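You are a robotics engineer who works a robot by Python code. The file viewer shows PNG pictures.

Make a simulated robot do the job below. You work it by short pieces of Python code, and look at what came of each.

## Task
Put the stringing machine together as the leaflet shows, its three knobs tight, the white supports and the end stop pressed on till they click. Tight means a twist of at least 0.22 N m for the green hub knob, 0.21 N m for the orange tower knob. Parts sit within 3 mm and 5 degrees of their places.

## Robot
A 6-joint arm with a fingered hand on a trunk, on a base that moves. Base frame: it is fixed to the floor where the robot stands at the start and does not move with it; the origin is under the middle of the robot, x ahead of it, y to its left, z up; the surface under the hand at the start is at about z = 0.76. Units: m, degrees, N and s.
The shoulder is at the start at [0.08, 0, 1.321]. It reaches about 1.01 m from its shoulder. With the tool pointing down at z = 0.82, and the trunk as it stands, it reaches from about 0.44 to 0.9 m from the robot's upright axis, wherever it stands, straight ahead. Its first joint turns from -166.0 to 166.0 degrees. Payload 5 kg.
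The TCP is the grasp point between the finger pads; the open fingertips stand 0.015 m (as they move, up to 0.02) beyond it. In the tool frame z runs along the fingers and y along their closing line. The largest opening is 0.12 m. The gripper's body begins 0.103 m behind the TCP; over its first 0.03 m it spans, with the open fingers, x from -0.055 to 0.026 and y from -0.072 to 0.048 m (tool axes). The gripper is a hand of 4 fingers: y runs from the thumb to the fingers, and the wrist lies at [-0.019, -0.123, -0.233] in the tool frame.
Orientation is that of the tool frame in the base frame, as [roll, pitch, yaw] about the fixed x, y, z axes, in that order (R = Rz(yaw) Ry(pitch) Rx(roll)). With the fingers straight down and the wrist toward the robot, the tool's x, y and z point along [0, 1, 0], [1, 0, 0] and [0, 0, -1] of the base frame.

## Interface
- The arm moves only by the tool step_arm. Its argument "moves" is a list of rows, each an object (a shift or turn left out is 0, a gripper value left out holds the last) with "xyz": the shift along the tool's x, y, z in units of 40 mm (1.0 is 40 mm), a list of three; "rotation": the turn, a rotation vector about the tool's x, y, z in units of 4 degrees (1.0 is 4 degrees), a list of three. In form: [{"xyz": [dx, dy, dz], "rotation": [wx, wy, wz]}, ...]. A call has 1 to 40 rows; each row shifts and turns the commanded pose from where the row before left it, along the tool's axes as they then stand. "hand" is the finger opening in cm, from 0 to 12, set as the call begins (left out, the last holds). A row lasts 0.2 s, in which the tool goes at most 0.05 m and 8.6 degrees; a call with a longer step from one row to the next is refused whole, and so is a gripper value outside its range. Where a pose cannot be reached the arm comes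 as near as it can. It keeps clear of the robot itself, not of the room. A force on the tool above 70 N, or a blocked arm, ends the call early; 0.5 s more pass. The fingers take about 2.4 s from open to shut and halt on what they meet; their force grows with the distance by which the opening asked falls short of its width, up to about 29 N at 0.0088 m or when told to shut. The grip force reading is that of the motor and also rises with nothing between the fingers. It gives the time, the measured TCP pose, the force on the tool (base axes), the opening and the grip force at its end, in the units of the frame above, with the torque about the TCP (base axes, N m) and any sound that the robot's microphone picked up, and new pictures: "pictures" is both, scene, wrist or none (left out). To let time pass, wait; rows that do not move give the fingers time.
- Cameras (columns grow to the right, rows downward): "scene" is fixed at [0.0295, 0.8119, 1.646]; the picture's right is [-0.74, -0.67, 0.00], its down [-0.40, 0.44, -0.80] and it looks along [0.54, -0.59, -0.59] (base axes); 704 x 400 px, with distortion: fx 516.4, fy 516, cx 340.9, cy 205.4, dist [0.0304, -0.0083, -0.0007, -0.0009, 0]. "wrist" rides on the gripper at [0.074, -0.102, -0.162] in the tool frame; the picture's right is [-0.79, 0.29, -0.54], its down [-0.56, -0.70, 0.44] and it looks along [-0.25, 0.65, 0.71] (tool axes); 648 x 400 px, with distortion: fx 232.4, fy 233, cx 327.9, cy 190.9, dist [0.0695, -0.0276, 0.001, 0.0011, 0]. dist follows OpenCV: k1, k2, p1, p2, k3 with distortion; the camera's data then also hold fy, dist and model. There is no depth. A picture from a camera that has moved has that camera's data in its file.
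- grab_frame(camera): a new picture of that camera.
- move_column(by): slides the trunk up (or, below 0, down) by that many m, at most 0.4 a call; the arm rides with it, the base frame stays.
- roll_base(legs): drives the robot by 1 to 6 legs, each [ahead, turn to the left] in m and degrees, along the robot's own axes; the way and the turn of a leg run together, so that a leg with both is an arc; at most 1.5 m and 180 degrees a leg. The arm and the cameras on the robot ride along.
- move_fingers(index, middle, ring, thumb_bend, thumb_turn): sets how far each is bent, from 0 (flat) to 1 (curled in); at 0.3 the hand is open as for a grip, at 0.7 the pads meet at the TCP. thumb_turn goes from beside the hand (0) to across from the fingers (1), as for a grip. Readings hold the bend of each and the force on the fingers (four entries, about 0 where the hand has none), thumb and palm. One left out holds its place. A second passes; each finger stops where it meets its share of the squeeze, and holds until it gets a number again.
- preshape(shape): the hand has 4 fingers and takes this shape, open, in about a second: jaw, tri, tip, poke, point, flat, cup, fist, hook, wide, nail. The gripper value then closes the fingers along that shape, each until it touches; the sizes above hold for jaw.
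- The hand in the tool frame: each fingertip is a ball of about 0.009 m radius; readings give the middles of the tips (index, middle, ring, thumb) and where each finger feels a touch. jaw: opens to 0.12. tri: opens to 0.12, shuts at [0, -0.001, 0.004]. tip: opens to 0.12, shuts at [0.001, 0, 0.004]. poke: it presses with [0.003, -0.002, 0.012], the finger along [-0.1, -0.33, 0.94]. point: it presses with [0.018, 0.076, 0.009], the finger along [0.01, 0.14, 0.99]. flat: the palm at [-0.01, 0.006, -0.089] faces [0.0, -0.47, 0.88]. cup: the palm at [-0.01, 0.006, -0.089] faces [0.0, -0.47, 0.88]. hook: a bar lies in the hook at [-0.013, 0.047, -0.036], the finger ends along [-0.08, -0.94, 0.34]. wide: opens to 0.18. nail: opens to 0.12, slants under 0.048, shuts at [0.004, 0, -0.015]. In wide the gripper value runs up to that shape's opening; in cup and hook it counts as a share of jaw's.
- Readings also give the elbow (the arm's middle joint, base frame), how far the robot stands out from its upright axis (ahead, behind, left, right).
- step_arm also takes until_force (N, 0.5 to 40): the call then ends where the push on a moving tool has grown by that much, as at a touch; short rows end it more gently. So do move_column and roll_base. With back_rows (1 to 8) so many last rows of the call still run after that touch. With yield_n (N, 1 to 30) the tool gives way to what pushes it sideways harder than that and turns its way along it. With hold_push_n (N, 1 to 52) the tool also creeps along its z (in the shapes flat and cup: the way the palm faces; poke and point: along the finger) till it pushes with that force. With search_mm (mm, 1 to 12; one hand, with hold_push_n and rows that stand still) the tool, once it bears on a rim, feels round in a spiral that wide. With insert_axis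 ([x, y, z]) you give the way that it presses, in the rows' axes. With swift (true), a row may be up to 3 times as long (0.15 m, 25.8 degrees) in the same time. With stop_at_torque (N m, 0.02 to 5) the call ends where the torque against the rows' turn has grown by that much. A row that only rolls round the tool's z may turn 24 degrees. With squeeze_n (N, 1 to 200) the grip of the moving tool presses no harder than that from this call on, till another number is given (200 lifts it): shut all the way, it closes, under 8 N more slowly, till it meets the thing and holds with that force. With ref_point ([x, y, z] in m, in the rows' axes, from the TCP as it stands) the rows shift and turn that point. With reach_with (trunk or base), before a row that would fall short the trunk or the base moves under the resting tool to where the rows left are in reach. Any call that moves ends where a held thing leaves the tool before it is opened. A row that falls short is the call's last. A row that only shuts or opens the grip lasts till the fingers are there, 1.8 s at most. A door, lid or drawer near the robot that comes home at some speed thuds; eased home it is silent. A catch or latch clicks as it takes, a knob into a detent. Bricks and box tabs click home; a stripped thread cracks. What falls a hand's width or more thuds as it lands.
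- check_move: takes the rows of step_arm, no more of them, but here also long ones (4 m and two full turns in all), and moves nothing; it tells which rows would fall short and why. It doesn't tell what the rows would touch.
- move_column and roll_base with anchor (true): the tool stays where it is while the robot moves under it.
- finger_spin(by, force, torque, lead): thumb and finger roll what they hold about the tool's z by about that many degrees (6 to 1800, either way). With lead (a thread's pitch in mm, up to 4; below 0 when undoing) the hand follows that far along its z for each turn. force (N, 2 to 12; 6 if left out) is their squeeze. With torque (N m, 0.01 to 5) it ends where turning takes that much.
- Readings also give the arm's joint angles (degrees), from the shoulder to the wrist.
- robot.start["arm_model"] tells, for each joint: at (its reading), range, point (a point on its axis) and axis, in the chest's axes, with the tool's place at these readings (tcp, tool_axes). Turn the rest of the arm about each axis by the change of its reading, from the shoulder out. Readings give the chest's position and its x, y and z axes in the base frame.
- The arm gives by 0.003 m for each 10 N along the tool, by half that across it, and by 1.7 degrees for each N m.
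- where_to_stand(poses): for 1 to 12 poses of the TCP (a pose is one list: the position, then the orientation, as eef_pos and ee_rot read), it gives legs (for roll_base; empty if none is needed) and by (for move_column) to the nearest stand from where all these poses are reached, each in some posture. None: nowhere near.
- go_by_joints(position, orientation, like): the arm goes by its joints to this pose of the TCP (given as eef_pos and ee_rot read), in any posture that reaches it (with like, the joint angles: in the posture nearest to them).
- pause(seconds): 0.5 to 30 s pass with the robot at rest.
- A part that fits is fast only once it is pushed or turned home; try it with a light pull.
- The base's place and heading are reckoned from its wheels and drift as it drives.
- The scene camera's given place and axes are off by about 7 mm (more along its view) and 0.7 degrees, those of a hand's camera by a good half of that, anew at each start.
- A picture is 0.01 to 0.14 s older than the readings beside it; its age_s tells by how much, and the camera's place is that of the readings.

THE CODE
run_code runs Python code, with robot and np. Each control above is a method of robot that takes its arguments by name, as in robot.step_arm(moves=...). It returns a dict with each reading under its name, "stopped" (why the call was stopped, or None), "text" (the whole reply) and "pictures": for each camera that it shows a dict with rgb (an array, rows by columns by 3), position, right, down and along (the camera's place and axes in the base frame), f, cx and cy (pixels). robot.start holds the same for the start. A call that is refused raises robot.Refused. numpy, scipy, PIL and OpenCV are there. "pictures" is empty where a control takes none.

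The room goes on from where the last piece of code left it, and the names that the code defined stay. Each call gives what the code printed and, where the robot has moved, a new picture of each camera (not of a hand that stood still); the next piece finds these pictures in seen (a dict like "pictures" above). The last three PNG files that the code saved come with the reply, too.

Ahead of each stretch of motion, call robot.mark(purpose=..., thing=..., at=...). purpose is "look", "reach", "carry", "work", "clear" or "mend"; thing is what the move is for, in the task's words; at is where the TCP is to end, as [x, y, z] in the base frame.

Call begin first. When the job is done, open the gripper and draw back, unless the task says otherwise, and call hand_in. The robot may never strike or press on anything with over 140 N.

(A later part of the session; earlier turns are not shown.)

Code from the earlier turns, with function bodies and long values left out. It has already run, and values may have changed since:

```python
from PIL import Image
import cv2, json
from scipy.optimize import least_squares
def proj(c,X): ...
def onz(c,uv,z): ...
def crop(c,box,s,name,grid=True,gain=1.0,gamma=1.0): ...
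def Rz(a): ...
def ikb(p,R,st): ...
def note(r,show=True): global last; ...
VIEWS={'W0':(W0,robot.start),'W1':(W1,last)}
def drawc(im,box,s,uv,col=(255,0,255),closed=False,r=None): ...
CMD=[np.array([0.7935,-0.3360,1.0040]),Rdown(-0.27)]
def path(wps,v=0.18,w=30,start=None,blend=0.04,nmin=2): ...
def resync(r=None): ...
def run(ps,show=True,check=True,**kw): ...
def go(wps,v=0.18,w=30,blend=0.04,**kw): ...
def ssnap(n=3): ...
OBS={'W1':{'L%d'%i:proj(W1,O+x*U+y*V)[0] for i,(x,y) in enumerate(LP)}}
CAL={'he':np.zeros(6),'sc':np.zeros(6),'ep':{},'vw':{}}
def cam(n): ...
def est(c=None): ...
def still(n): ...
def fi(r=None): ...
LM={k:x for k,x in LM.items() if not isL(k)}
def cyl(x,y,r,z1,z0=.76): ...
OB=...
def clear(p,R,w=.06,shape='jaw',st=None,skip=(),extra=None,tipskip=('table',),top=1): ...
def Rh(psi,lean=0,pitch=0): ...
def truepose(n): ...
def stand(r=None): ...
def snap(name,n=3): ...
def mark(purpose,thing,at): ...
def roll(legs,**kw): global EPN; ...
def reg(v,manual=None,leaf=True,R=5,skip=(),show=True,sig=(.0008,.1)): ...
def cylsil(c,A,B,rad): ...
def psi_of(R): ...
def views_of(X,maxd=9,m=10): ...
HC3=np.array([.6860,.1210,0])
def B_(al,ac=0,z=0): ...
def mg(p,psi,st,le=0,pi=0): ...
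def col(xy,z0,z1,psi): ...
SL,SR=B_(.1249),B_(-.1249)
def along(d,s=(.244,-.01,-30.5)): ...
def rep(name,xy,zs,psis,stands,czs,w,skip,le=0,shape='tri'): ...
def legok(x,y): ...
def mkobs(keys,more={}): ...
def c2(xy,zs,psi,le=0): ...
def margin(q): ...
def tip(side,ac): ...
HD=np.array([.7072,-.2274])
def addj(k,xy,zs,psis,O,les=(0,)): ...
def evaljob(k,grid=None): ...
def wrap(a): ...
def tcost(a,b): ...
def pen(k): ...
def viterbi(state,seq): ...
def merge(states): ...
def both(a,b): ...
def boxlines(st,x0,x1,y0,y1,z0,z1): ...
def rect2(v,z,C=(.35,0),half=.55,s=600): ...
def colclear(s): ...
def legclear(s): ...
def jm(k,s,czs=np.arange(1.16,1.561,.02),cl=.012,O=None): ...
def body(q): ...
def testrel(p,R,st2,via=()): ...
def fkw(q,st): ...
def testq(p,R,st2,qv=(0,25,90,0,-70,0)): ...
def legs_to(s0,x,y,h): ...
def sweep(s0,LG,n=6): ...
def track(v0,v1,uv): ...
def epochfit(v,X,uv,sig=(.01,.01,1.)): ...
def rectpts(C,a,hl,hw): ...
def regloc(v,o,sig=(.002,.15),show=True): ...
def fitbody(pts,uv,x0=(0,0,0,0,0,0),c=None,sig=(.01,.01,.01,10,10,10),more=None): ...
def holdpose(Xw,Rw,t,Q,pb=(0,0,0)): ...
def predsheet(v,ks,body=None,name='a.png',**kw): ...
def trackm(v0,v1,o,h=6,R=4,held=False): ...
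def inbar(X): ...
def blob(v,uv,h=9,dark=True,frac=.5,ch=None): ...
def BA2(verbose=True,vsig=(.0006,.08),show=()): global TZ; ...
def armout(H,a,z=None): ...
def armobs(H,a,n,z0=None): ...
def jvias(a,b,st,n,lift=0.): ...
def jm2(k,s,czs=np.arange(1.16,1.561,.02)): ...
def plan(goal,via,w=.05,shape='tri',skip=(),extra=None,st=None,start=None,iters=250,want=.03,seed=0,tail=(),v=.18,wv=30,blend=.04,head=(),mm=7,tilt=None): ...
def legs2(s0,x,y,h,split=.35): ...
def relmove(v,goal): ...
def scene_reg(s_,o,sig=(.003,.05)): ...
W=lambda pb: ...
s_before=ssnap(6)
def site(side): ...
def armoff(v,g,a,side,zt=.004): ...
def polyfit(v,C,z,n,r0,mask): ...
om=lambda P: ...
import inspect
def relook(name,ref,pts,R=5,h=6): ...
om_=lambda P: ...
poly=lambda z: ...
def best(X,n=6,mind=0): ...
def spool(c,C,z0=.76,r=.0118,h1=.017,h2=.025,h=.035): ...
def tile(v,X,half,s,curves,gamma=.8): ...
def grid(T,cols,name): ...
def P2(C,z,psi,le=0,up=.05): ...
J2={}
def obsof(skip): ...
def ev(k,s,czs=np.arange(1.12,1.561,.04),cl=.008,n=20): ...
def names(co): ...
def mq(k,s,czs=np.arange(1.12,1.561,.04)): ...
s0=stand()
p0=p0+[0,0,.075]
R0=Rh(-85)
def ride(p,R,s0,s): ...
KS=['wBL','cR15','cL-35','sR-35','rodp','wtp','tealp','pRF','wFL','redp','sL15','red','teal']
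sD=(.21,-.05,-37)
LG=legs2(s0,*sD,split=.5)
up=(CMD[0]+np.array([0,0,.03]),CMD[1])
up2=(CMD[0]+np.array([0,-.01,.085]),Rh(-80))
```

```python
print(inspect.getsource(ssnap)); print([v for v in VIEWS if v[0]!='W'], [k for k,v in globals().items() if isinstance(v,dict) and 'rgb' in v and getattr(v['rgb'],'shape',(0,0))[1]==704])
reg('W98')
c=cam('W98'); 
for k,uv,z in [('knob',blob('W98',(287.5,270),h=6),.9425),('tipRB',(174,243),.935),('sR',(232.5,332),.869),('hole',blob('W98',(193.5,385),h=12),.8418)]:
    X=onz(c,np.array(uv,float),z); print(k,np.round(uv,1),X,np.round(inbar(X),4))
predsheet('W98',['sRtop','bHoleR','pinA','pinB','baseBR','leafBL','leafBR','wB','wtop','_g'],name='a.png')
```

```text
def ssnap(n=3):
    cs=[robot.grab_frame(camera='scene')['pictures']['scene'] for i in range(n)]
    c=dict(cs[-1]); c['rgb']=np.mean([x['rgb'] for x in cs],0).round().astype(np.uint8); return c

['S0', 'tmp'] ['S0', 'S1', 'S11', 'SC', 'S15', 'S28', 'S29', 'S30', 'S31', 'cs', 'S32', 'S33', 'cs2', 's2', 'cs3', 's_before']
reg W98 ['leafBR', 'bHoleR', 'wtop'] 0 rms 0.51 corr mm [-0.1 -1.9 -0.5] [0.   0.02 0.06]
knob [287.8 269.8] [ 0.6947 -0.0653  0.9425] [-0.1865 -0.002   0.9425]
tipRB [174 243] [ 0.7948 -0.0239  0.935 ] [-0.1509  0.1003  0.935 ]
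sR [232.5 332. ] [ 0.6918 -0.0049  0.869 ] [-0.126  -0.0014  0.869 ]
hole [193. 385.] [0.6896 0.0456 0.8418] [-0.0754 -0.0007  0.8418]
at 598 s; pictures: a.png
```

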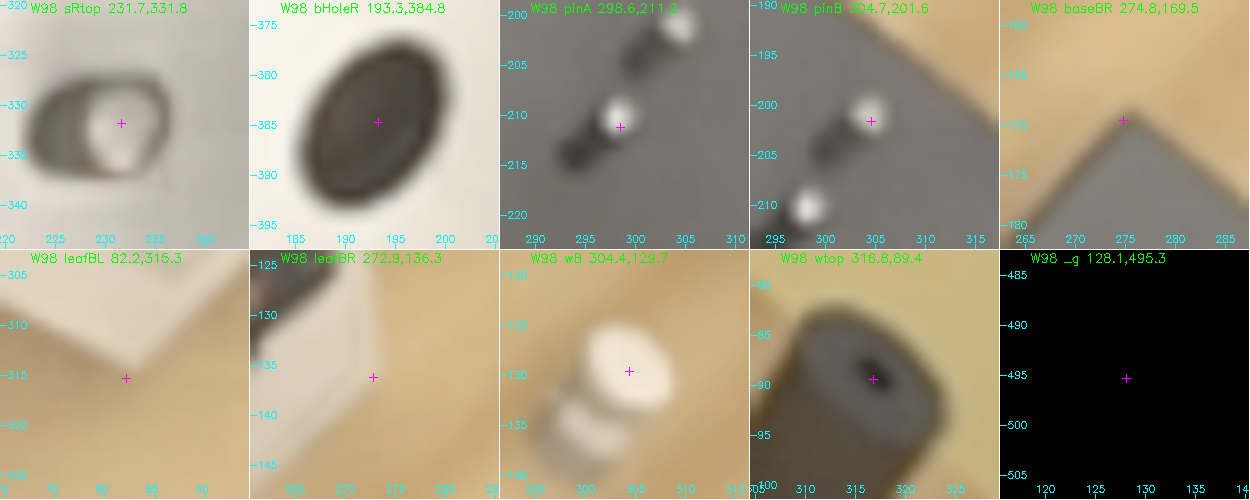

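```python
for a_,b_ in [('baseBL','baseBR'),('baseFL','basecorner'),('pinA','pinB'),('bcFL','bcFR'),('sLtop','sRtop')]:
    d=LM[a_]-LM[b_]; print(a_,b_,LM[a_].round(4),LM[b_].round(4),round(np.degrees(np.arctan2(d[1],d[0]))-90,2))
d=np.r_[HC3[:2]]-HD[:2]; print('hub-head',np.degrees(np.arctan2(d[1],d[0]))-90)
S98=ssnap(5)
A=crop(s_before,(235,205,345,320),6,None); B=crop(S98,(235,205,345,320),6,None)
Image.fromarray(np.hstack([A,B])).save('a.png')
g=lambda c:cv2.cvtColor(c['rgb'],cv2.COLOR_RGB2GRAY)
P=np.array([[250,295],[264,308],[314,310],[307,253],[328,236],[347,225],[359,210],[437,193],[303,357],[361,307]],np.float32)
Q_,st_,er=cv2.calcOpticalFlowPyrLK(g(s_before),g(S98),P.reshape(-1,1,2),None,winSize=(11,11),maxLevel=1); print((Q_.reshape(-1,2)-P).round(2))
```

```text
baseBL baseBR [0.761  0.2754 0.7971] [ 0.794  -0.2707  0.7962] 3.46
baseFL basecorner [0.5935 0.2641 0.7968] [ 0.6296 -0.2818  0.7948] 3.79
pinA pinB [ 0.7063 -0.2144  0.8203] [ 0.708  -0.2407  0.8203] 3.57
bcFL bcFR [0.6439 0.3531 0.8421] [ 0.671  -0.116   0.8418] 3.31
sLtop sRtop [0.6779 0.246  0.8696] [ 0.6927 -0.0045  0.8689] 3.36
hub-head 3.48213166276895
[[-0.96 -0.35]
 [-1.01 -0.68]
 [ 0.09  0.02]
 [ 0.06 -0.04]
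 [-0.01 -0.08]
 [ 0.38  0.38]
 [ 0.45  0.93]
 [ 0.05  0.04]
 [-0.01 -0.  ]
 [ 0.03 -0.13]]
at 598 s; pictures: a.png
```

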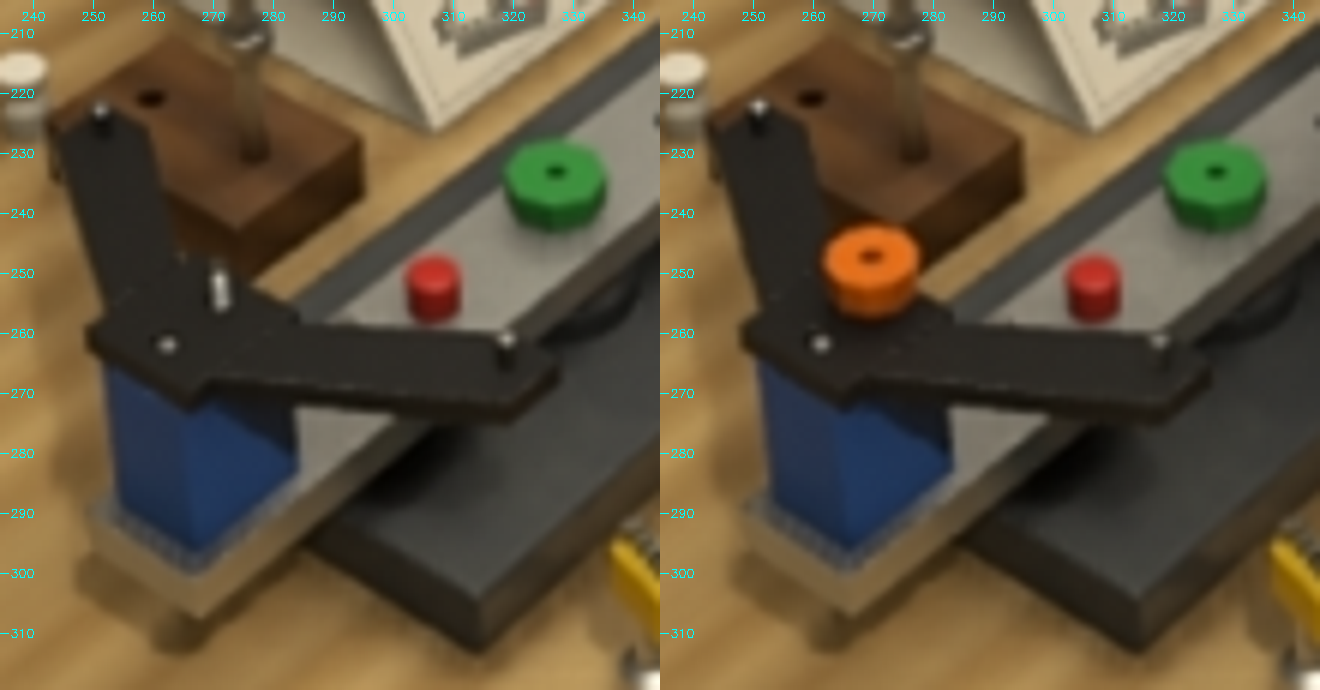

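```python
mark('reach','yellow clamp',[.979,-.587,.832])
r=roll(LG)
snap('W99'); S99=ssnap(3)
predsheet('W99',['pinA','pinB','baseBR','leafBR','wB','wtop','redhole','w_r','basecorner','leafTR'],name='a.png',half=16,s=8)
```

```text
t 603.0 pos [0.7748, -0.3023, 1.0246] rot [-179.7, -0.1, 0.5] F [0.6, 0.2, 0.0] T [-0.03, -0.02, -0.04] w 0.0468 ff 0.0 q [-28.0, 17.8, 0.0, 95.7, -37.1, -102.8, 67.8] stop None
epoch 7 [  0.207  -0.046 -37.569   1.535] [ 0.7729 -0.2982  1.0249]
at 603 s; pictures: scene, wrist, a.png
```

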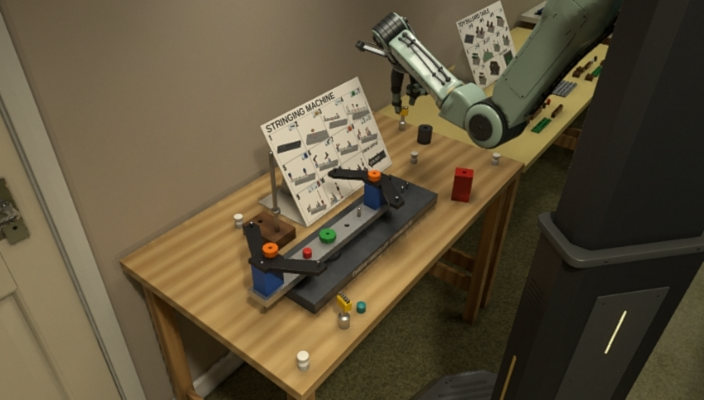

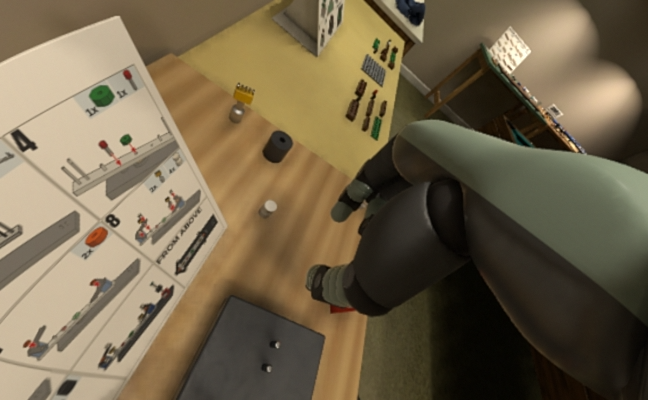

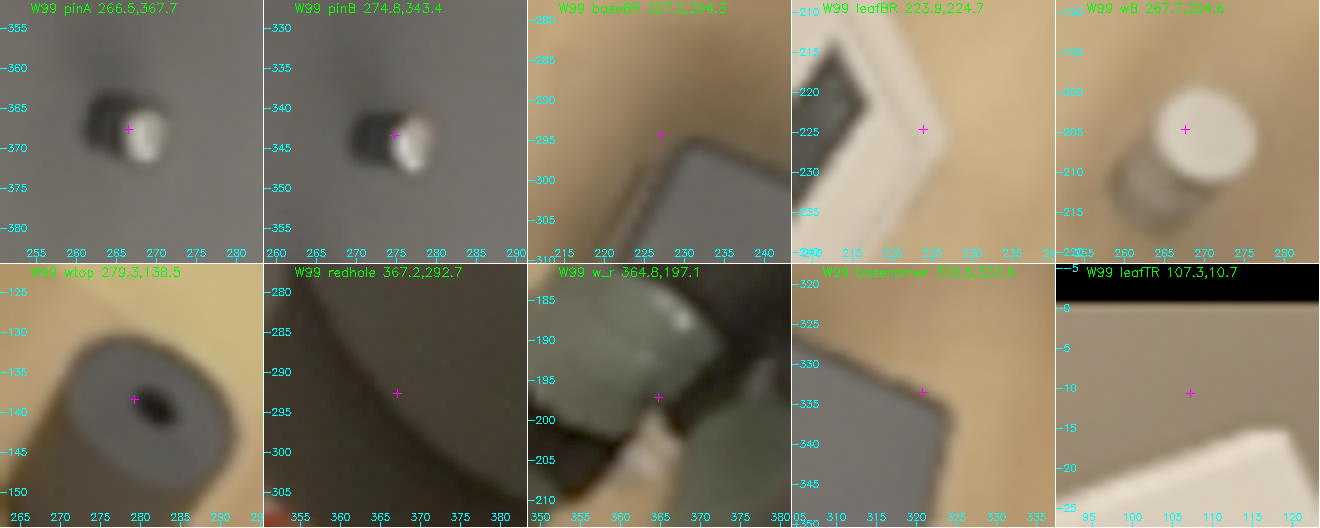

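```python
o={'pinA':(268.7,368.5),'pinB':(277.2,344.2),'baseBR':(230.4,295.2),'leafBR':(226.8,225.6),'wB':(270.2,205.3),'wtop':(281.8,139.3),'basecorner':(324.3,335.0)}
epochfit('W99',np.array([LM[k] for k in o]),np.array(list(o.values()))); OBS['W99']={k:np.array(x) for k,x in o.items() if k!='basecorner'}
CMD[0],CMD[1]=est(); print(stand())
CLP=dict(L=.021,W=.008,z1=.056,z2=.081,zt=.091,rb=.0125,hb=.030,rp=.0068)
def clampcurves(c,t,Q,P=CLP):
    "t: base centre, Q: axes (x along the head)"
    F=lambda X:np.array(X)@Q.T+t
    bx=lambda z:F([[P['L'],P['W'],z],[-P['L'],P['W'],z],[-P['L'],-P['W'],z],[P['L'],-P['W'],z],[P['L'],P['W'],z]])
    out=[bx(P['z1']),bx(P['z2'])]+[np.array([a_,b_]) for a_,b_ in zip(bx(P['z1'])[:4],bx(P['z2'])[:4])]
    return out+cylsil(c,F([0,0,0]),F([0,0,P['hb']]),P['rb'])+cylsil(c,F([0,0,P['hb']+.004]),F([0,0,P['z1']]),P['rp'])[:2]
def tile1(v,X,half,s,curves,gamma=.8,col=(255,0,255)):
    c=cam(v) if isinstance(v,str) else v; u=proj(c,np.array(X))[0].round().astype(int); bx=np.array((u[0]-half,u[1]-half,u[0]+half,u[1]+half)); im=crop(c,bx,s,None,gamma=gamma,grid=True)
    for X_ in curves: drawc(im,bx,s,proj(c,X_),col)
    if isinstance(v,str): cv2.putText(im,v,(40,40),0,.5,(0,255,0))
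    return im
tL=np.array([.527,.242,.76]); QL=Rz(-20)
grid([tile1(v,tL+[0,0,.048],55,4,clampcurves(cam(v),tL,QL)) for v in ['W79','W80','W41','W58','W93','W84']],3,'a.png')
```

```text
epoch 7 [0.0008 0.0048 0.0096] view [ 0.   0.  -0.4] [ 0.04 -0.03  0.  ] res [0.5 0.2 0.4 0.1 0.3 0.3 1.5]
(0.21009001746361008, -0.04881695577651159, -37.26643564241446, 1.5348)
at 603 s; pictures: a.png
```

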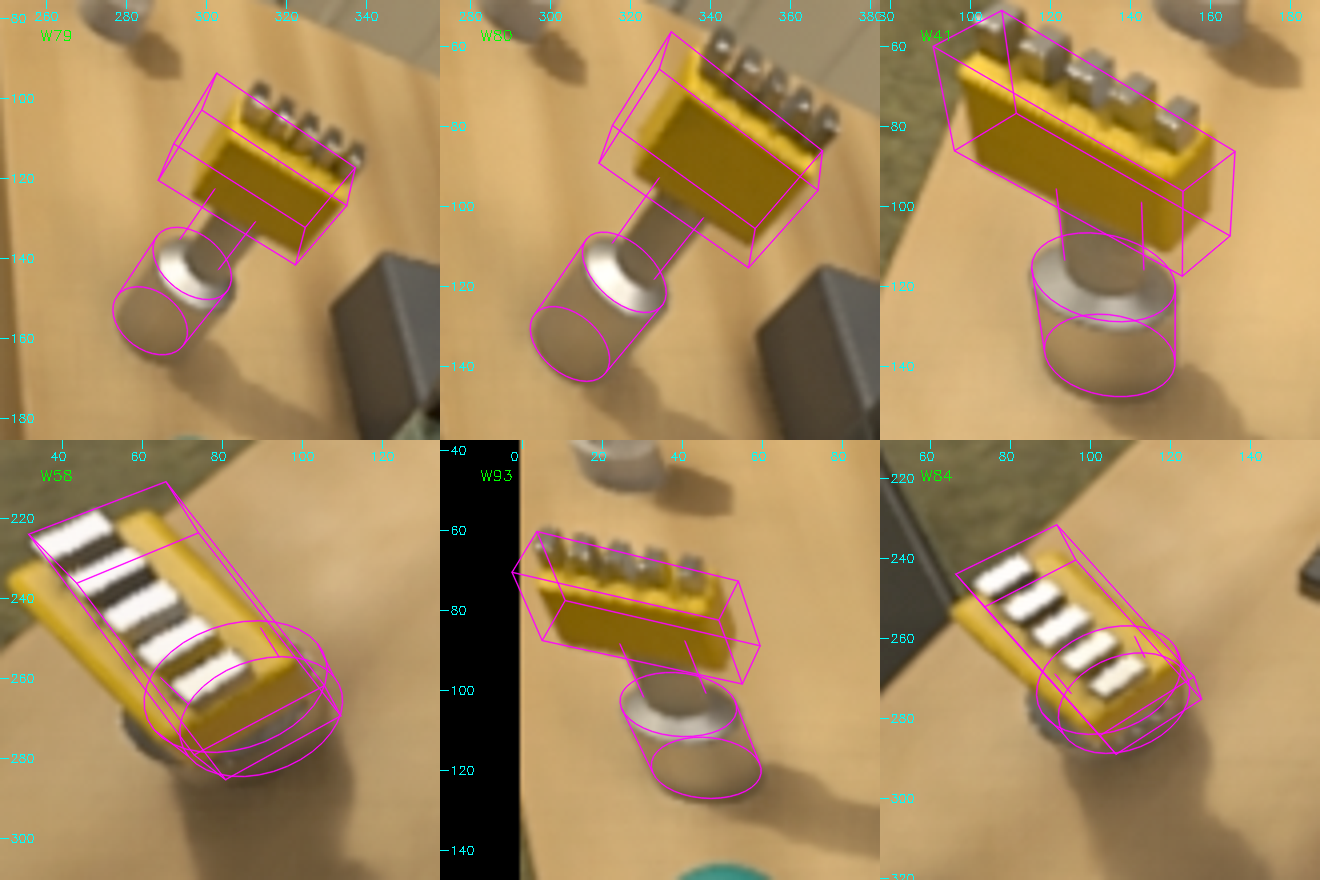

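```python
from scipy.spatial import ConvexHull
def maskpts(c,u,half,score,thr,s=4,minarea=.15):
    "upsampled outline points of the blobs where score>thr near pixel u"
    gx,gy=np.meshgrid(np.arange(-half*s,half*s+1)/s+u[0],np.arange(-half*s,half*s+1)/s+u[1])
    P=cv2.remap(c['rgb'].astype(np.float32),gx.astype(np.float32),gy.astype(np.float32),cv2.INTER_CUBIC); M=(score(P)>thr).astype(np.uint8)
    n,lab,stt,_=cv2.connectedComponentsWithStats(M); A=stt[1:,4]; M=np.isin(lab,1+np.where(A>=minarea*A.max())[0]).astype(np.uint8)
    cs_,_=cv2.findContours(M,cv2.RETR_EXTERNAL,cv2.CHAIN_APPROX_NONE); q=np.vstack([x[:,0] for x in cs_]); return np.c_[gx[q[:,1],q[:,0]],gy[q[:,1],q[:,0]]]
yel=lambda P:((P[...,0]+P[...,1])/2-P[...,2])/((P[...,0]+P[...,1])/2+15)
TH_=np.radians(np.arange(0,360,10)); DIRS=np.c_[np.cos(TH_),np.sin(TH_)]
def supp(uv): return (uv@DIRS.T).max(0)
def boxpts(L,W,z1,z2,b=.0007):
    out=[]
    for sx in (1,-1):
        for sy in (1,-1):
            for z,sz in ((z1,1),(z2,-1)):
                out+=[[sx*L,sy*(W-b),z+sz*b],[sx*(L-b),sy*W,z+sz*b],[sx*(L-b),sy*(W-b),z]]
    return np.array(out)
vsL=['W79','W80','W41','W58','W93','W84','W83','W43','W94']
MP={v:maskpts(cam(v),proj(cam(v),tL+[0,0,.068])[0],45,yel,.66) for v in vsL}
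def fL(x):
    X=boxpts(*x[3:7])@Rz(x[2]).T+[x[0],x[1],.76]; out=[]
    for i,v in enumerate(vsL): out+=[(supp(proj(cam(v),X)+x[7+2*i:9+2*i])-supp(MP[v]))/.5, x[7+2*i:9+2*i]/(.7 if v in CAL['vw'] else 1.5)]
    return np.concatenate(out)
s_=least_squares(fL,np.r_[.527,.242,-15,.018,.008,.056,.081,np.zeros(2*len(vsL))],loss='soft_l1',x_scale=np.r_[.001,.001,1,[.001]*4,np.ones(2*len(vsL))]); x=s_.x; print(x[:7].round(4),x[7:].reshape(-1,2).round(1),np.median(abs(s_.fun))*.5)
CLP.update(L=x[3],W=x[4],z1=x[5],z2=x[6],hb=.029); tL=np.array([x[0],x[1],.76]); QL=Rz(x[2]); yawL=x[2]
grid([tile1(v,tL+[0,0,.048],55,4,clampcurves(cam(v),tL,QL)) for v in ['W79','W80','W41','W58','W93','W84']],3,'a.png')
```

```text
[  0.5269   0.2397 -14.1834   0.016    0.0082   0.0613   0.0821] [[ 1.6  1.9]
 [ 0.5  0. ]
 [ 1.   0.5]
 [-2.2 -0.8]
 [ 0.7  0.5]
 [ 0.3 -0.4]
 [ 0.5 -0.5]
 [ 1.5  1.1]
 [ 2.9  0.8]] 0.4676690312971914
at 603 s; pictures: a.png
```

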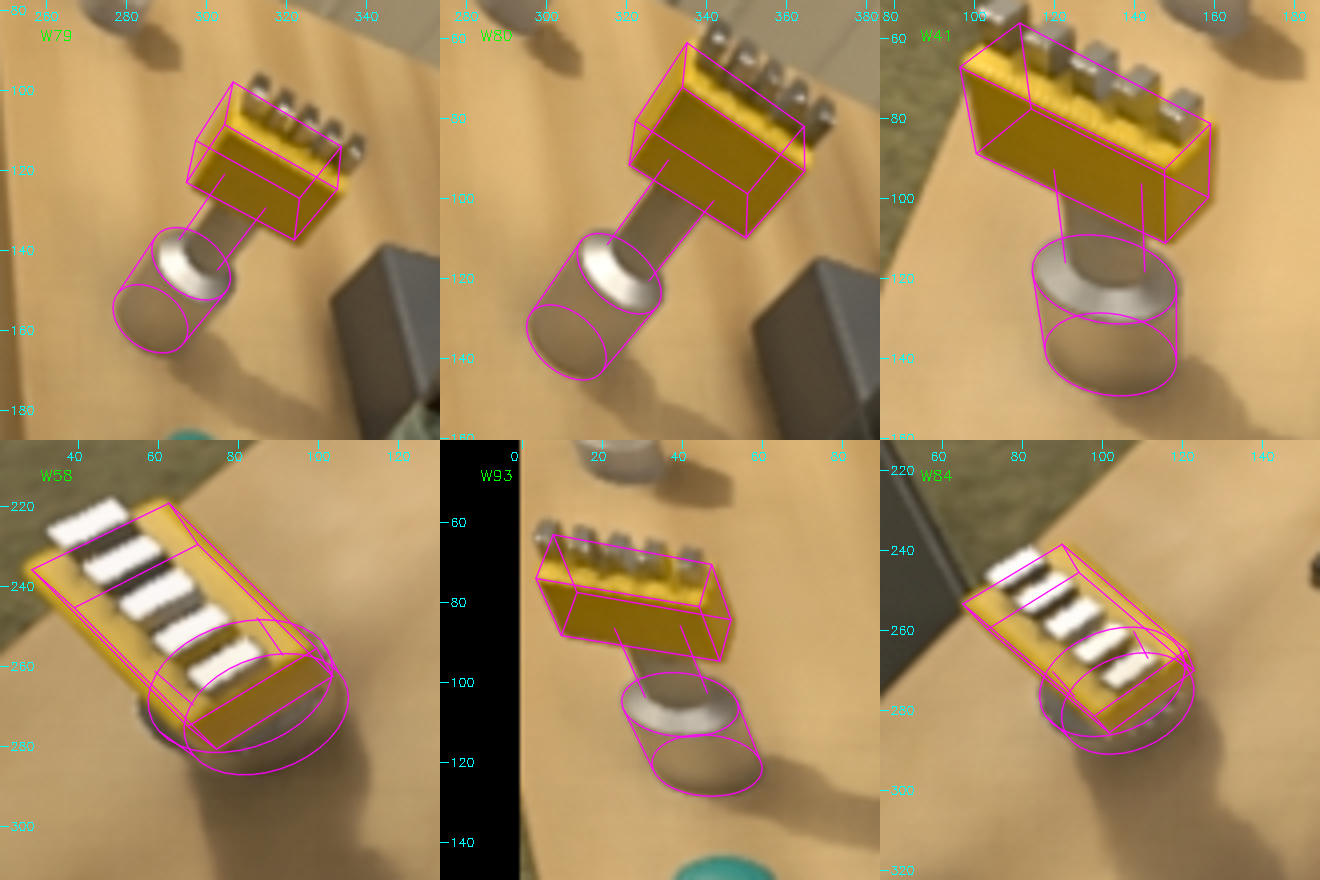

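```python
CLP.update(L=.0164,W=.0083,z1=.061,z2=.0823,rp=.0062,hb=.0285)
HB_=boxpts(CLP['L'],CLP['W'],CLP['z1'],CLP['z2'])
def fitclamp(vs,t0,yaw0,half=30,thr=.7,sig=.7):
    MP={v:maskpts(cam(v),proj(cam(v),np.array([t0[0],t0[1],.83]))[0],half,yel,thr) for v in vs}
    def f(x):
        X=HB_@Rz(x[2]).T+[x[0],x[1],.76]; out=[]
        for i,v in enumerate(vs): out+=[(supp(proj(cam(v),X)+x[3+2*i:5+2*i])-supp(MP[v]))/.5, x[3+2*i:5+2*i]/sig*3]
        return np.concatenate(out)
    s_=least_squares(f,np.r_[t0[0],t0[1],yaw0,np.zeros(2*len(vs))],loss='soft_l1',x_scale=np.r_[.001,.001,1,np.ones(2*len(vs))]); x=s_.x
    print(x[:3].round(4),x[3:].reshape(-1,2).round(1).tolist(),'med %.2f'%(np.median(abs(s_.fun))*.5)); return np.array([x[0],x[1],.76]),x[2]
tR,yawR=fitclamp(['W88','W92','W98','W99','W96'],(.979,-.587),31,half=16)
grid([tile1(v,tR+[0,0,.048],36,6,clampcurves(cam(v),tR,Rz(yawR))) for v in ['W88','W89','W92','W98','W99','W96']],3,'a.png')
```

```text
[ 0.9771 -0.5855 65.4425] [[-0.2, 0.2], [-0.4, -0.4], [-0.0, 0.2], [0.1, 1.0], [-0.4, -0.1]] med 1.01
at 603 s; pictures: a.png
```

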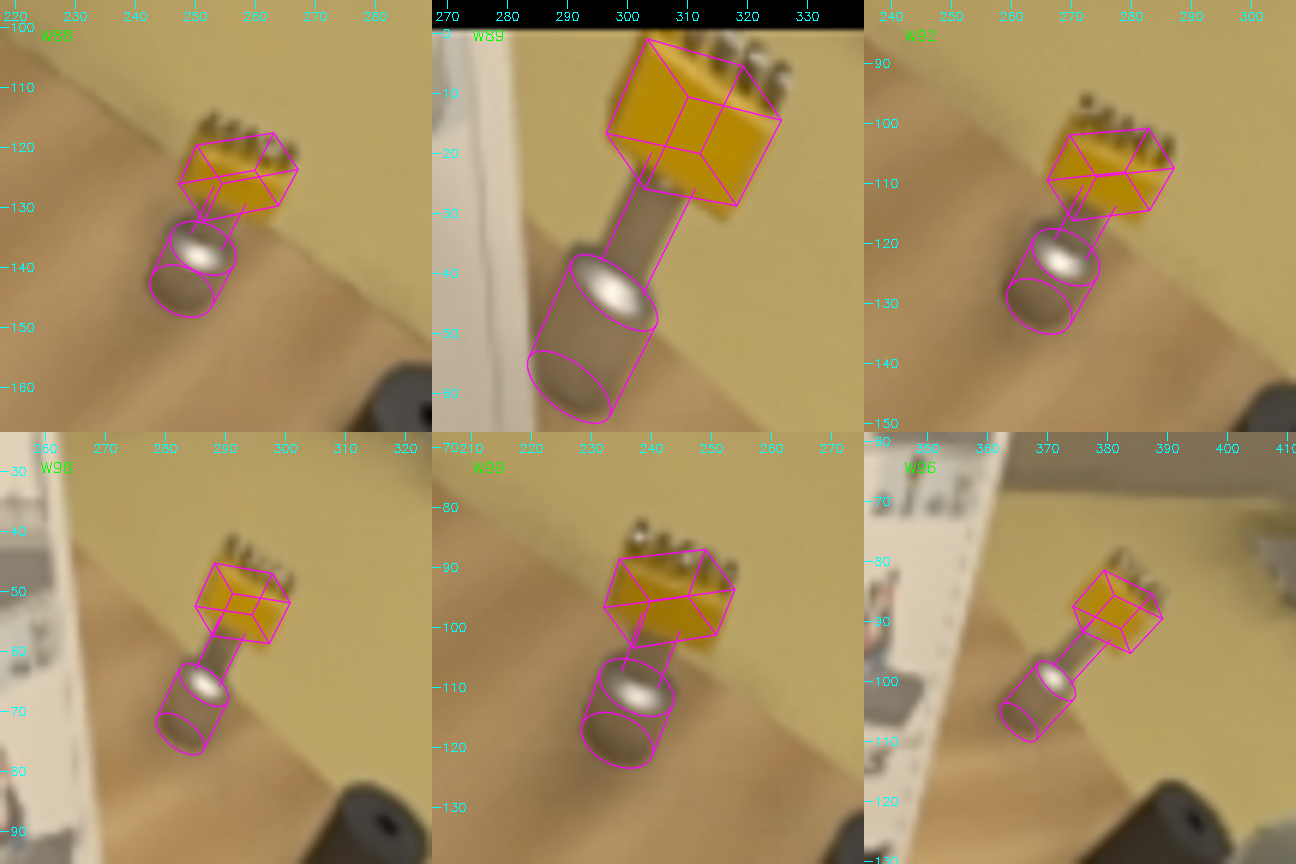

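```python
c=cam('W89'); A=onz(c,np.array((298.5,20.5)),.821); B=onz(c,np.array((316,31.8)),.821); print(A,B,np.degrees(np.arctan2(*(A-B)[[1,0]])),np.linalg.norm(A-B))
c=cam('W99'); A=onz(c,np.array((232.5,97)),.821); B=onz(c,np.array((249.5,104.5)),.821); print(A,B,np.degrees(np.arctan2(*(A-B)[[1,0]])),np.linalg.norm(A-B))
tR,yawR=fitclamp(['W88','W92','W98','W99','W96'],(.978,-.586),5,half=16,thr=.62)
grid([tile1(v,tR+[0,0,.048],36,6,clampcurves(cam(v),tR,Rz(yawR))) for v in ['W88','W89','W92','W98','W99','W96']],3,'a.png')
```

```text
[ 0.9857 -0.5698  0.821 ] [ 0.9608 -0.5837  0.821 ] 29.206211203385685 0.028560491580733087
[ 0.9907 -0.5742  0.821 ] [ 0.96   -0.5868  0.821 ] 22.300724218365588 0.033195151739940934
[ 0.978  -0.5866 37.1867] [[-0.3, 0.3], [-0.2, -0.1], [0.2, -0.2], [0.1, 0.5], [-0.7, -0.4]] med 0.57
at 603 s; pictures: a.png
```

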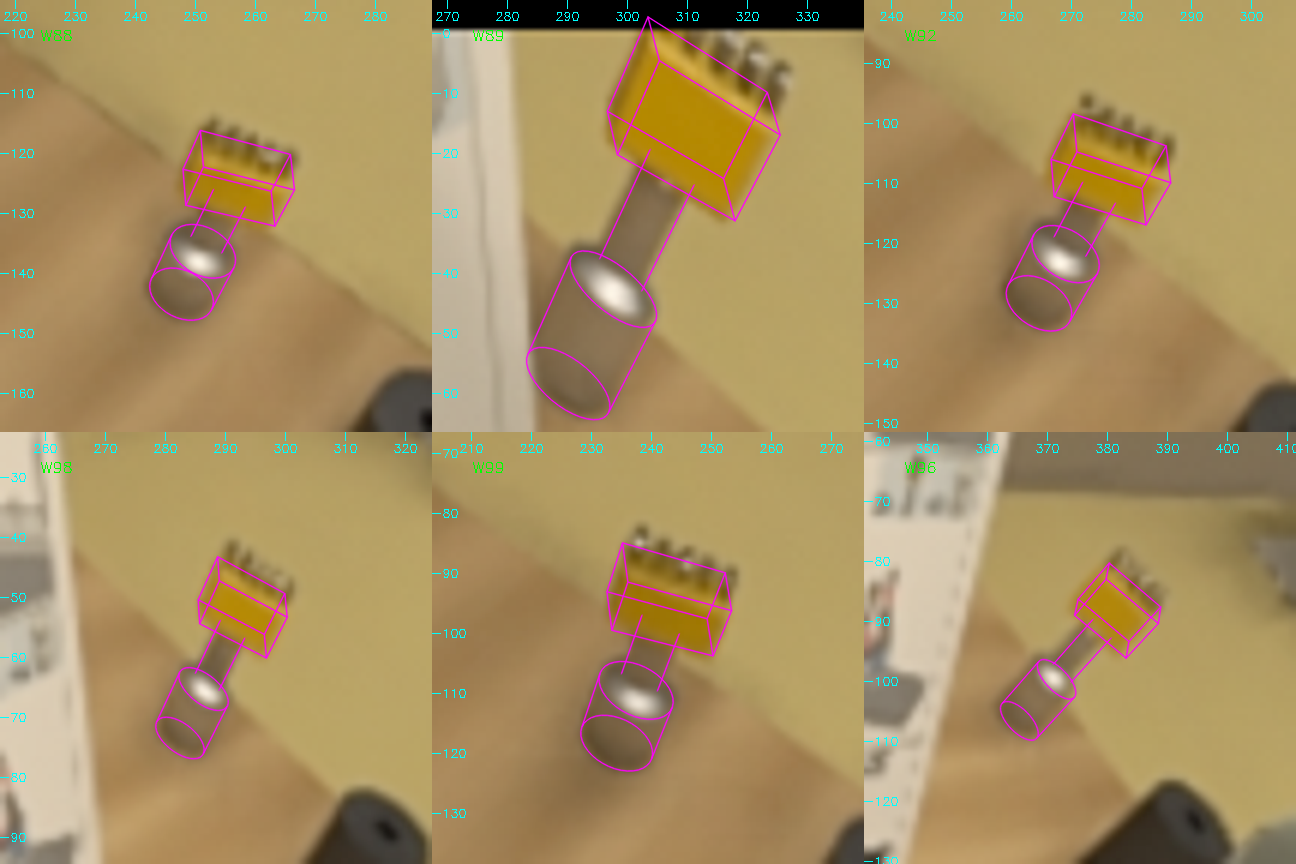

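```python
st=stand(); yawR=33
OB['clampR']=cyl(tR[0],tR[1],.018,.851); OB['clampL']=cyl(tL[0],tL[1],.018,.851)
for le in (10,15,20):
  print(le,[(round(float(cz),2),round(margin(ikb(np.array([*tR[:2],.836]),Rh(-57,le),(*st[:3],cz)))),round(margin(ikb(np.array([*tR[:2],.89]),Rh(-57,le),(*st[:3],cz))))) for cz in np.arange(1.2,1.37,.03)])
  print('   put',[(round(float(cz),2),round(margin(ikb(np.array([*SL[:2],.918]),Rh(3.2,le),(*st[:3],cz)))),round(margin(ikb(np.array([*SL[:2],1.03]),Rh(3.2,le),(*st[:3],cz))))) for cz in np.arange(1.40,1.57,.04)])
goal=(np.array([*tR[:2],.885+.27]),Rh(-57,15))
ps=plan(goal,[],w=.046,shape='tip',v=.22)
for d in np.arange(0,.28,.09): print(round(d,2),clear(goal[0]-[0,0,d],goal[1],.046,'tip',(*st[:3],st[3]-d),top=2))
print(clear(np.array([*tR[:2],.836]),goal[1],.04,'tip',(*st[:3],st[3]-.27),top=3,skip=('clampR',)))
```

```text
10 [(1.2, 22, 28), (1.23, 17, 25), (1.26, 8, 21), (1.29, -99, 16), (1.32, -99, 5), (1.35, -99, -99)]
   put [(1.4, 15, 10), (1.44, 15, 17), (1.48, 14, 16), (1.52, 14, 15), (1.56, 14, 15)]
15 [(1.2, 26, 31), (1.23, 22, 29), (1.26, 15, 25), (1.29, -99, 20), (1.32, -99, 13), (1.35, -99, -99)]
   put [(1.4, 16, 13), (1.44, 15, 18), (1.48, 14, 17), (1.52, 14, 16), (1.56, 14, 15)]
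20 [(1.2, 29, 34), (1.23, 25, 31), (1.26, 18, 28), (1.29, 8, 24), (1.32, -99, 17), (1.35, -99, 3)]
   put [(1.4, 16, 17), (1.44, 15, 18), (1.48, 14, 17), (1.52, 14, 16), (1.56, 14, 15)]
rows 12 min joint margin 13 at 0 [(0.144, 'leaflet', 'tip', 5), (0.173, 'wall', 'fing', 11), (0.187, 'prop2', 'tip', 2), (0.194, 'mR0', 'tip', 0)]
via [] len 0.38
0.0 ([(0.173, 'wall', 'fing'), (0.229, 'leaflet', 'tip')], np.float64(23.895755097988967))
0.09 ([(0.173, 'wall', 'fing'), (0.198, 'leaflet', 'tip')], np.float64(23.895755097988967))
0.18 ([(0.11, 'clampR', 'tip'), (0.157, 'weight', 'tip')], np.float64(23.895755097988967))
0.27 ([(0.023, 'clampR', 'tip'), (0.085, 'weight', 'tip')], np.float64(23.895755097988967))
([(0.063, 'weight', 'thumb'), (0.103, 'leaflet', 'cam'), (0.106, 'table', 'curl')], np.float64(13.44041648695162))
at 603 s; pictures: none, as the robot has not moved
```

```python
goal=(np.array([*tR[:2],.89+.295]),Rh(-57,15))
r=run(path([goal],.22,35),hand=4)
snap('W100')
r=robot.move_column(by=-.295); note(r); resync()
v='W101'; snap(v); reg(v); reg('W100'); print(truepose(v))
t_,y_=fitclamp([v],tR,33,half=45,thr=.68,sig=.05)
grid([tile1(vv,t_+[0,0,.055],h_,s_,clampcurves(cam(vv),t_,Rz(y_))) for vv,h_,s_ in [(v,45,8),('W100',20,18)]],2,'a.png')
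```

```text
t 606.4 pos [0.972, -0.5916, 1.1853] rot [179.8, -15.0, 32.2] F [0.6, -0.1, 0.0] T [-0.01, 0.0, -0.01] w 0.0365 ff 0.0 q [-0.6, 60.4, 0.0, 42.4, -1.1, -63.2, 25.7] stop None
{"joints allow a turn about the tool's z of": [30.0, -40.0]}
   meas-cmd mm [-0.   1.9  0.3] deg [-0.16 -0.1  -0.3 ]
t 610.5 pos [0.9736, -0.5918, 0.8925] rot [179.8, -15.0, 32.2] F [-1.3, -0.3, 0.4] T [-0.01, 0.03, 0.01] w 0.0365 ff 0.1 q [-0.6, 60.5, 0.0, 42.3, -1.2, -63.2, 25.8] stop None
no landmarks
no landmarks
(array([ 0.9781, -0.5839,  0.8912]), array([[ 0.8125,  0.5399,  0.22  ],
       [ 0.5219, -0.8417,  0.1383],
       [ 0.2599,  0.0025, -0.9656]]))
[ 0.9894 -0.5904 96.6703] [[-0.0, 0.0]] med 4.01
at 611 s; pictures: scene, wrist, a.png
```

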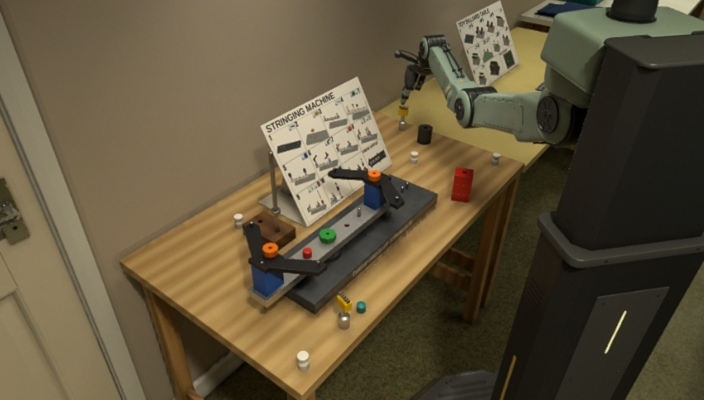

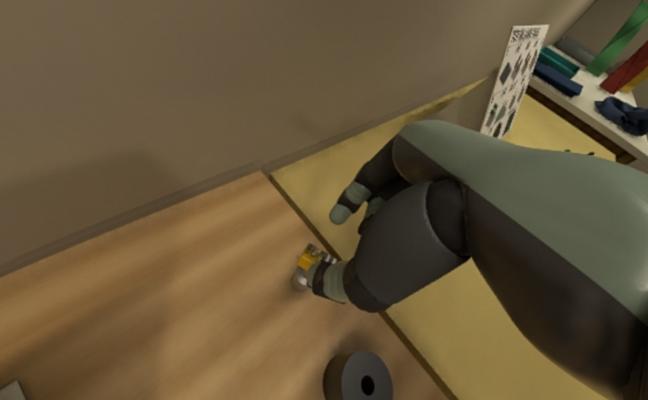

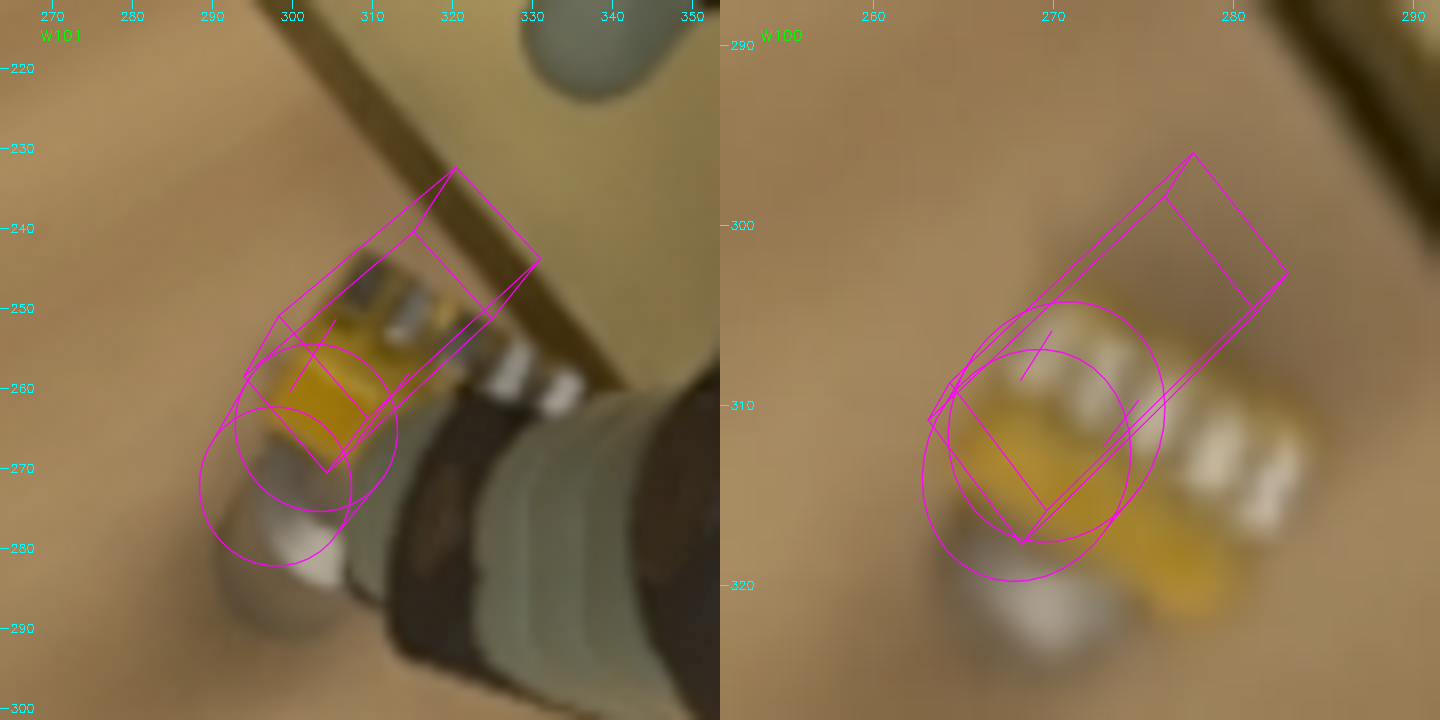

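```python
CLP.update(zt=.0895,tp=.0064,tl=.0017,tw=.0045)
def teeth(t,Q,P=CLP): return [np.array([[i*P['tp']+a_*P['tl'],b_*P['tw'],P['zt']] for a_,b_ in ((1,1),(-1,1),(-1,-1),(1,-1),(1,1))])@Q.T+t for i in range(-2,3)]
c=cam('W101')
for uv in [(309,246.5),(314.5,250.7),(327,258),(333.5,260.5)]: print(onz(c,np.array(uv,float),.8495))
print(onz(c,np.array((299.8,281.5)),.76), onz(c,np.array((367.3,385.3)),.814),LM['wtop'])
T=[tile1(v,tL+[0,0,.075],35,6,clampcurves(cam(v),tL,QL)[:6]+teeth(tL,QL)) for v in ['W80','W41','W84']]
T+=[tile1(v,tR+[0,0,.055],h_,s_,clampcurves(cam(v),tR,Rz(31))+teeth(tR,Rz(31))) for v,h_,s_ in [('W101',35,6),('W100',21,10),('W99',21,10)]]
grid(T,3,'a.png')
```

```text
[ 0.9923 -0.5819  0.8495]
[ 0.9858 -0.5841  0.8495]
[ 0.973  -0.5904  0.8495]
[ 0.9674 -0.5945  0.8495]
[ 0.9787 -0.5856  0.76  ] [ 0.8685 -0.5673  0.814 ] [ 0.8683 -0.568   0.8142]
at 611 s; pictures: a.png
```

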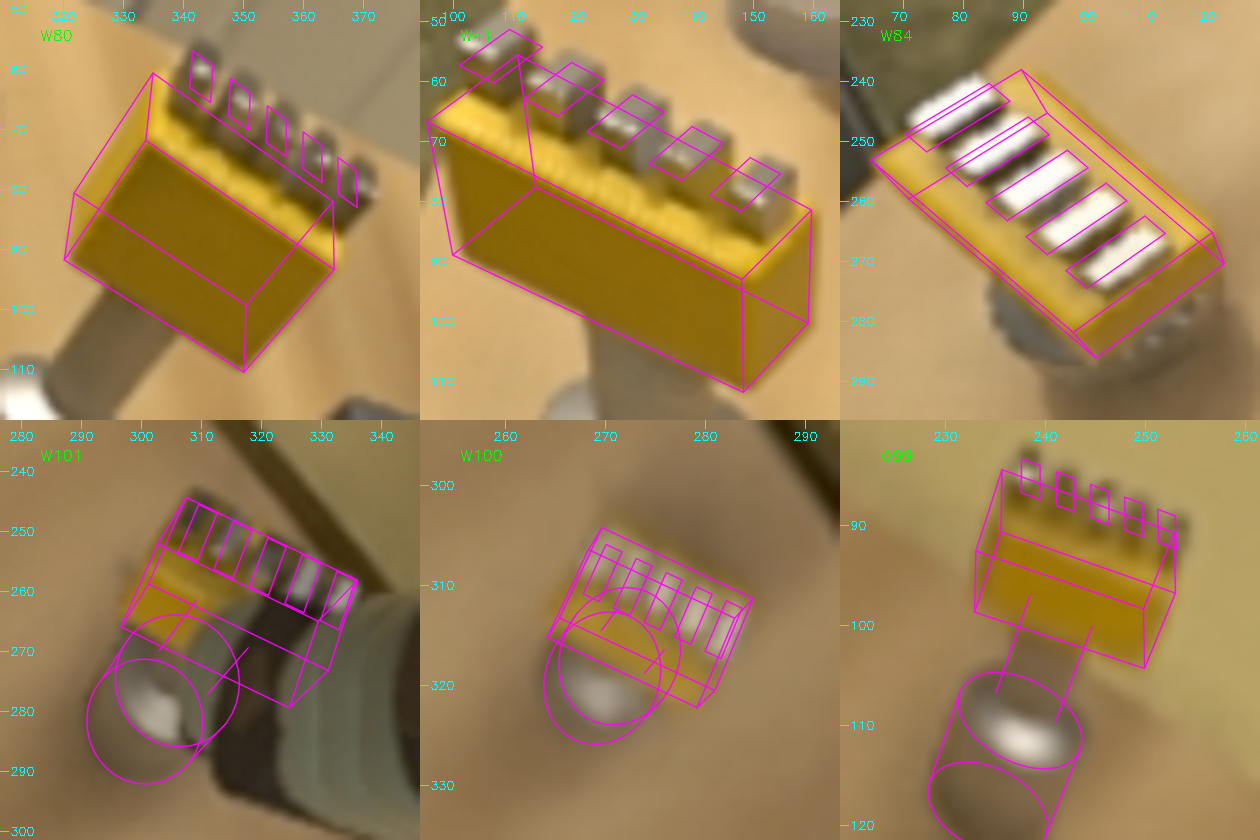

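```python
CLP.update(zt=.0912,tp=.0066,tw=.0038)
tR=np.array([.9788,-.5860,.76]); yawR=28
def gpose(X,R,off=(.0005,0,.004)): return np.array(X,float)-R@np.array(off),R
CMD[0],CMD[1]=truepose('W101')
g_=gpose(tR+[0,0,.0725],Rh(yawR-90,15))
r=go([(g_[0]+[0,0,.03],g_[1]),g_],v=.07,blend=.01); fi()
v='W102'; snap(v); print(truepose(v)[0],g_[0])
grid([tile1(v,tR+[0,0,.055],45,9,clampcurves(cam(v),tR,Rz(yawR))+teeth(tR,Rz(yawR))),tile1(v,tR+[0,0,.055],45,9,[])],2,'a.png')
```

```text
t 612.2 pos [0.9706, -0.5958, 0.8349] rot [-179.8, -15.0, 27.5] F [0.6, 0.9, 0.6] T [-0.01, -0.02, -0.03] w 0.0365 ff 0.0 q [-1.2, 59.8, 0.0, 34.3, -5.3, -55.0, 32.3] stop None
{"joints allow a turn about the tool's z of": [10.0, -40.0]}
   meas-cmd mm [-0.9 -2.2 -1.3] deg [0.17 0.09 0.1 ]
   tips [0.0003, 0.0289, 0.0046] [-0.0109, -0.0043, -0.0556] [-0.0005, -0.0311, 0.0042] forces [0.0, 0.0, 0.1, 0.0, 0.0, 0.0] bend [0.56, 0.93, 0.95, 0.57, 1.0]
[ 0.9776 -0.5892  0.8352] [ 0.9775 -0.5867  0.8362]
at 612 s; pictures: scene, wrist, a.png
```

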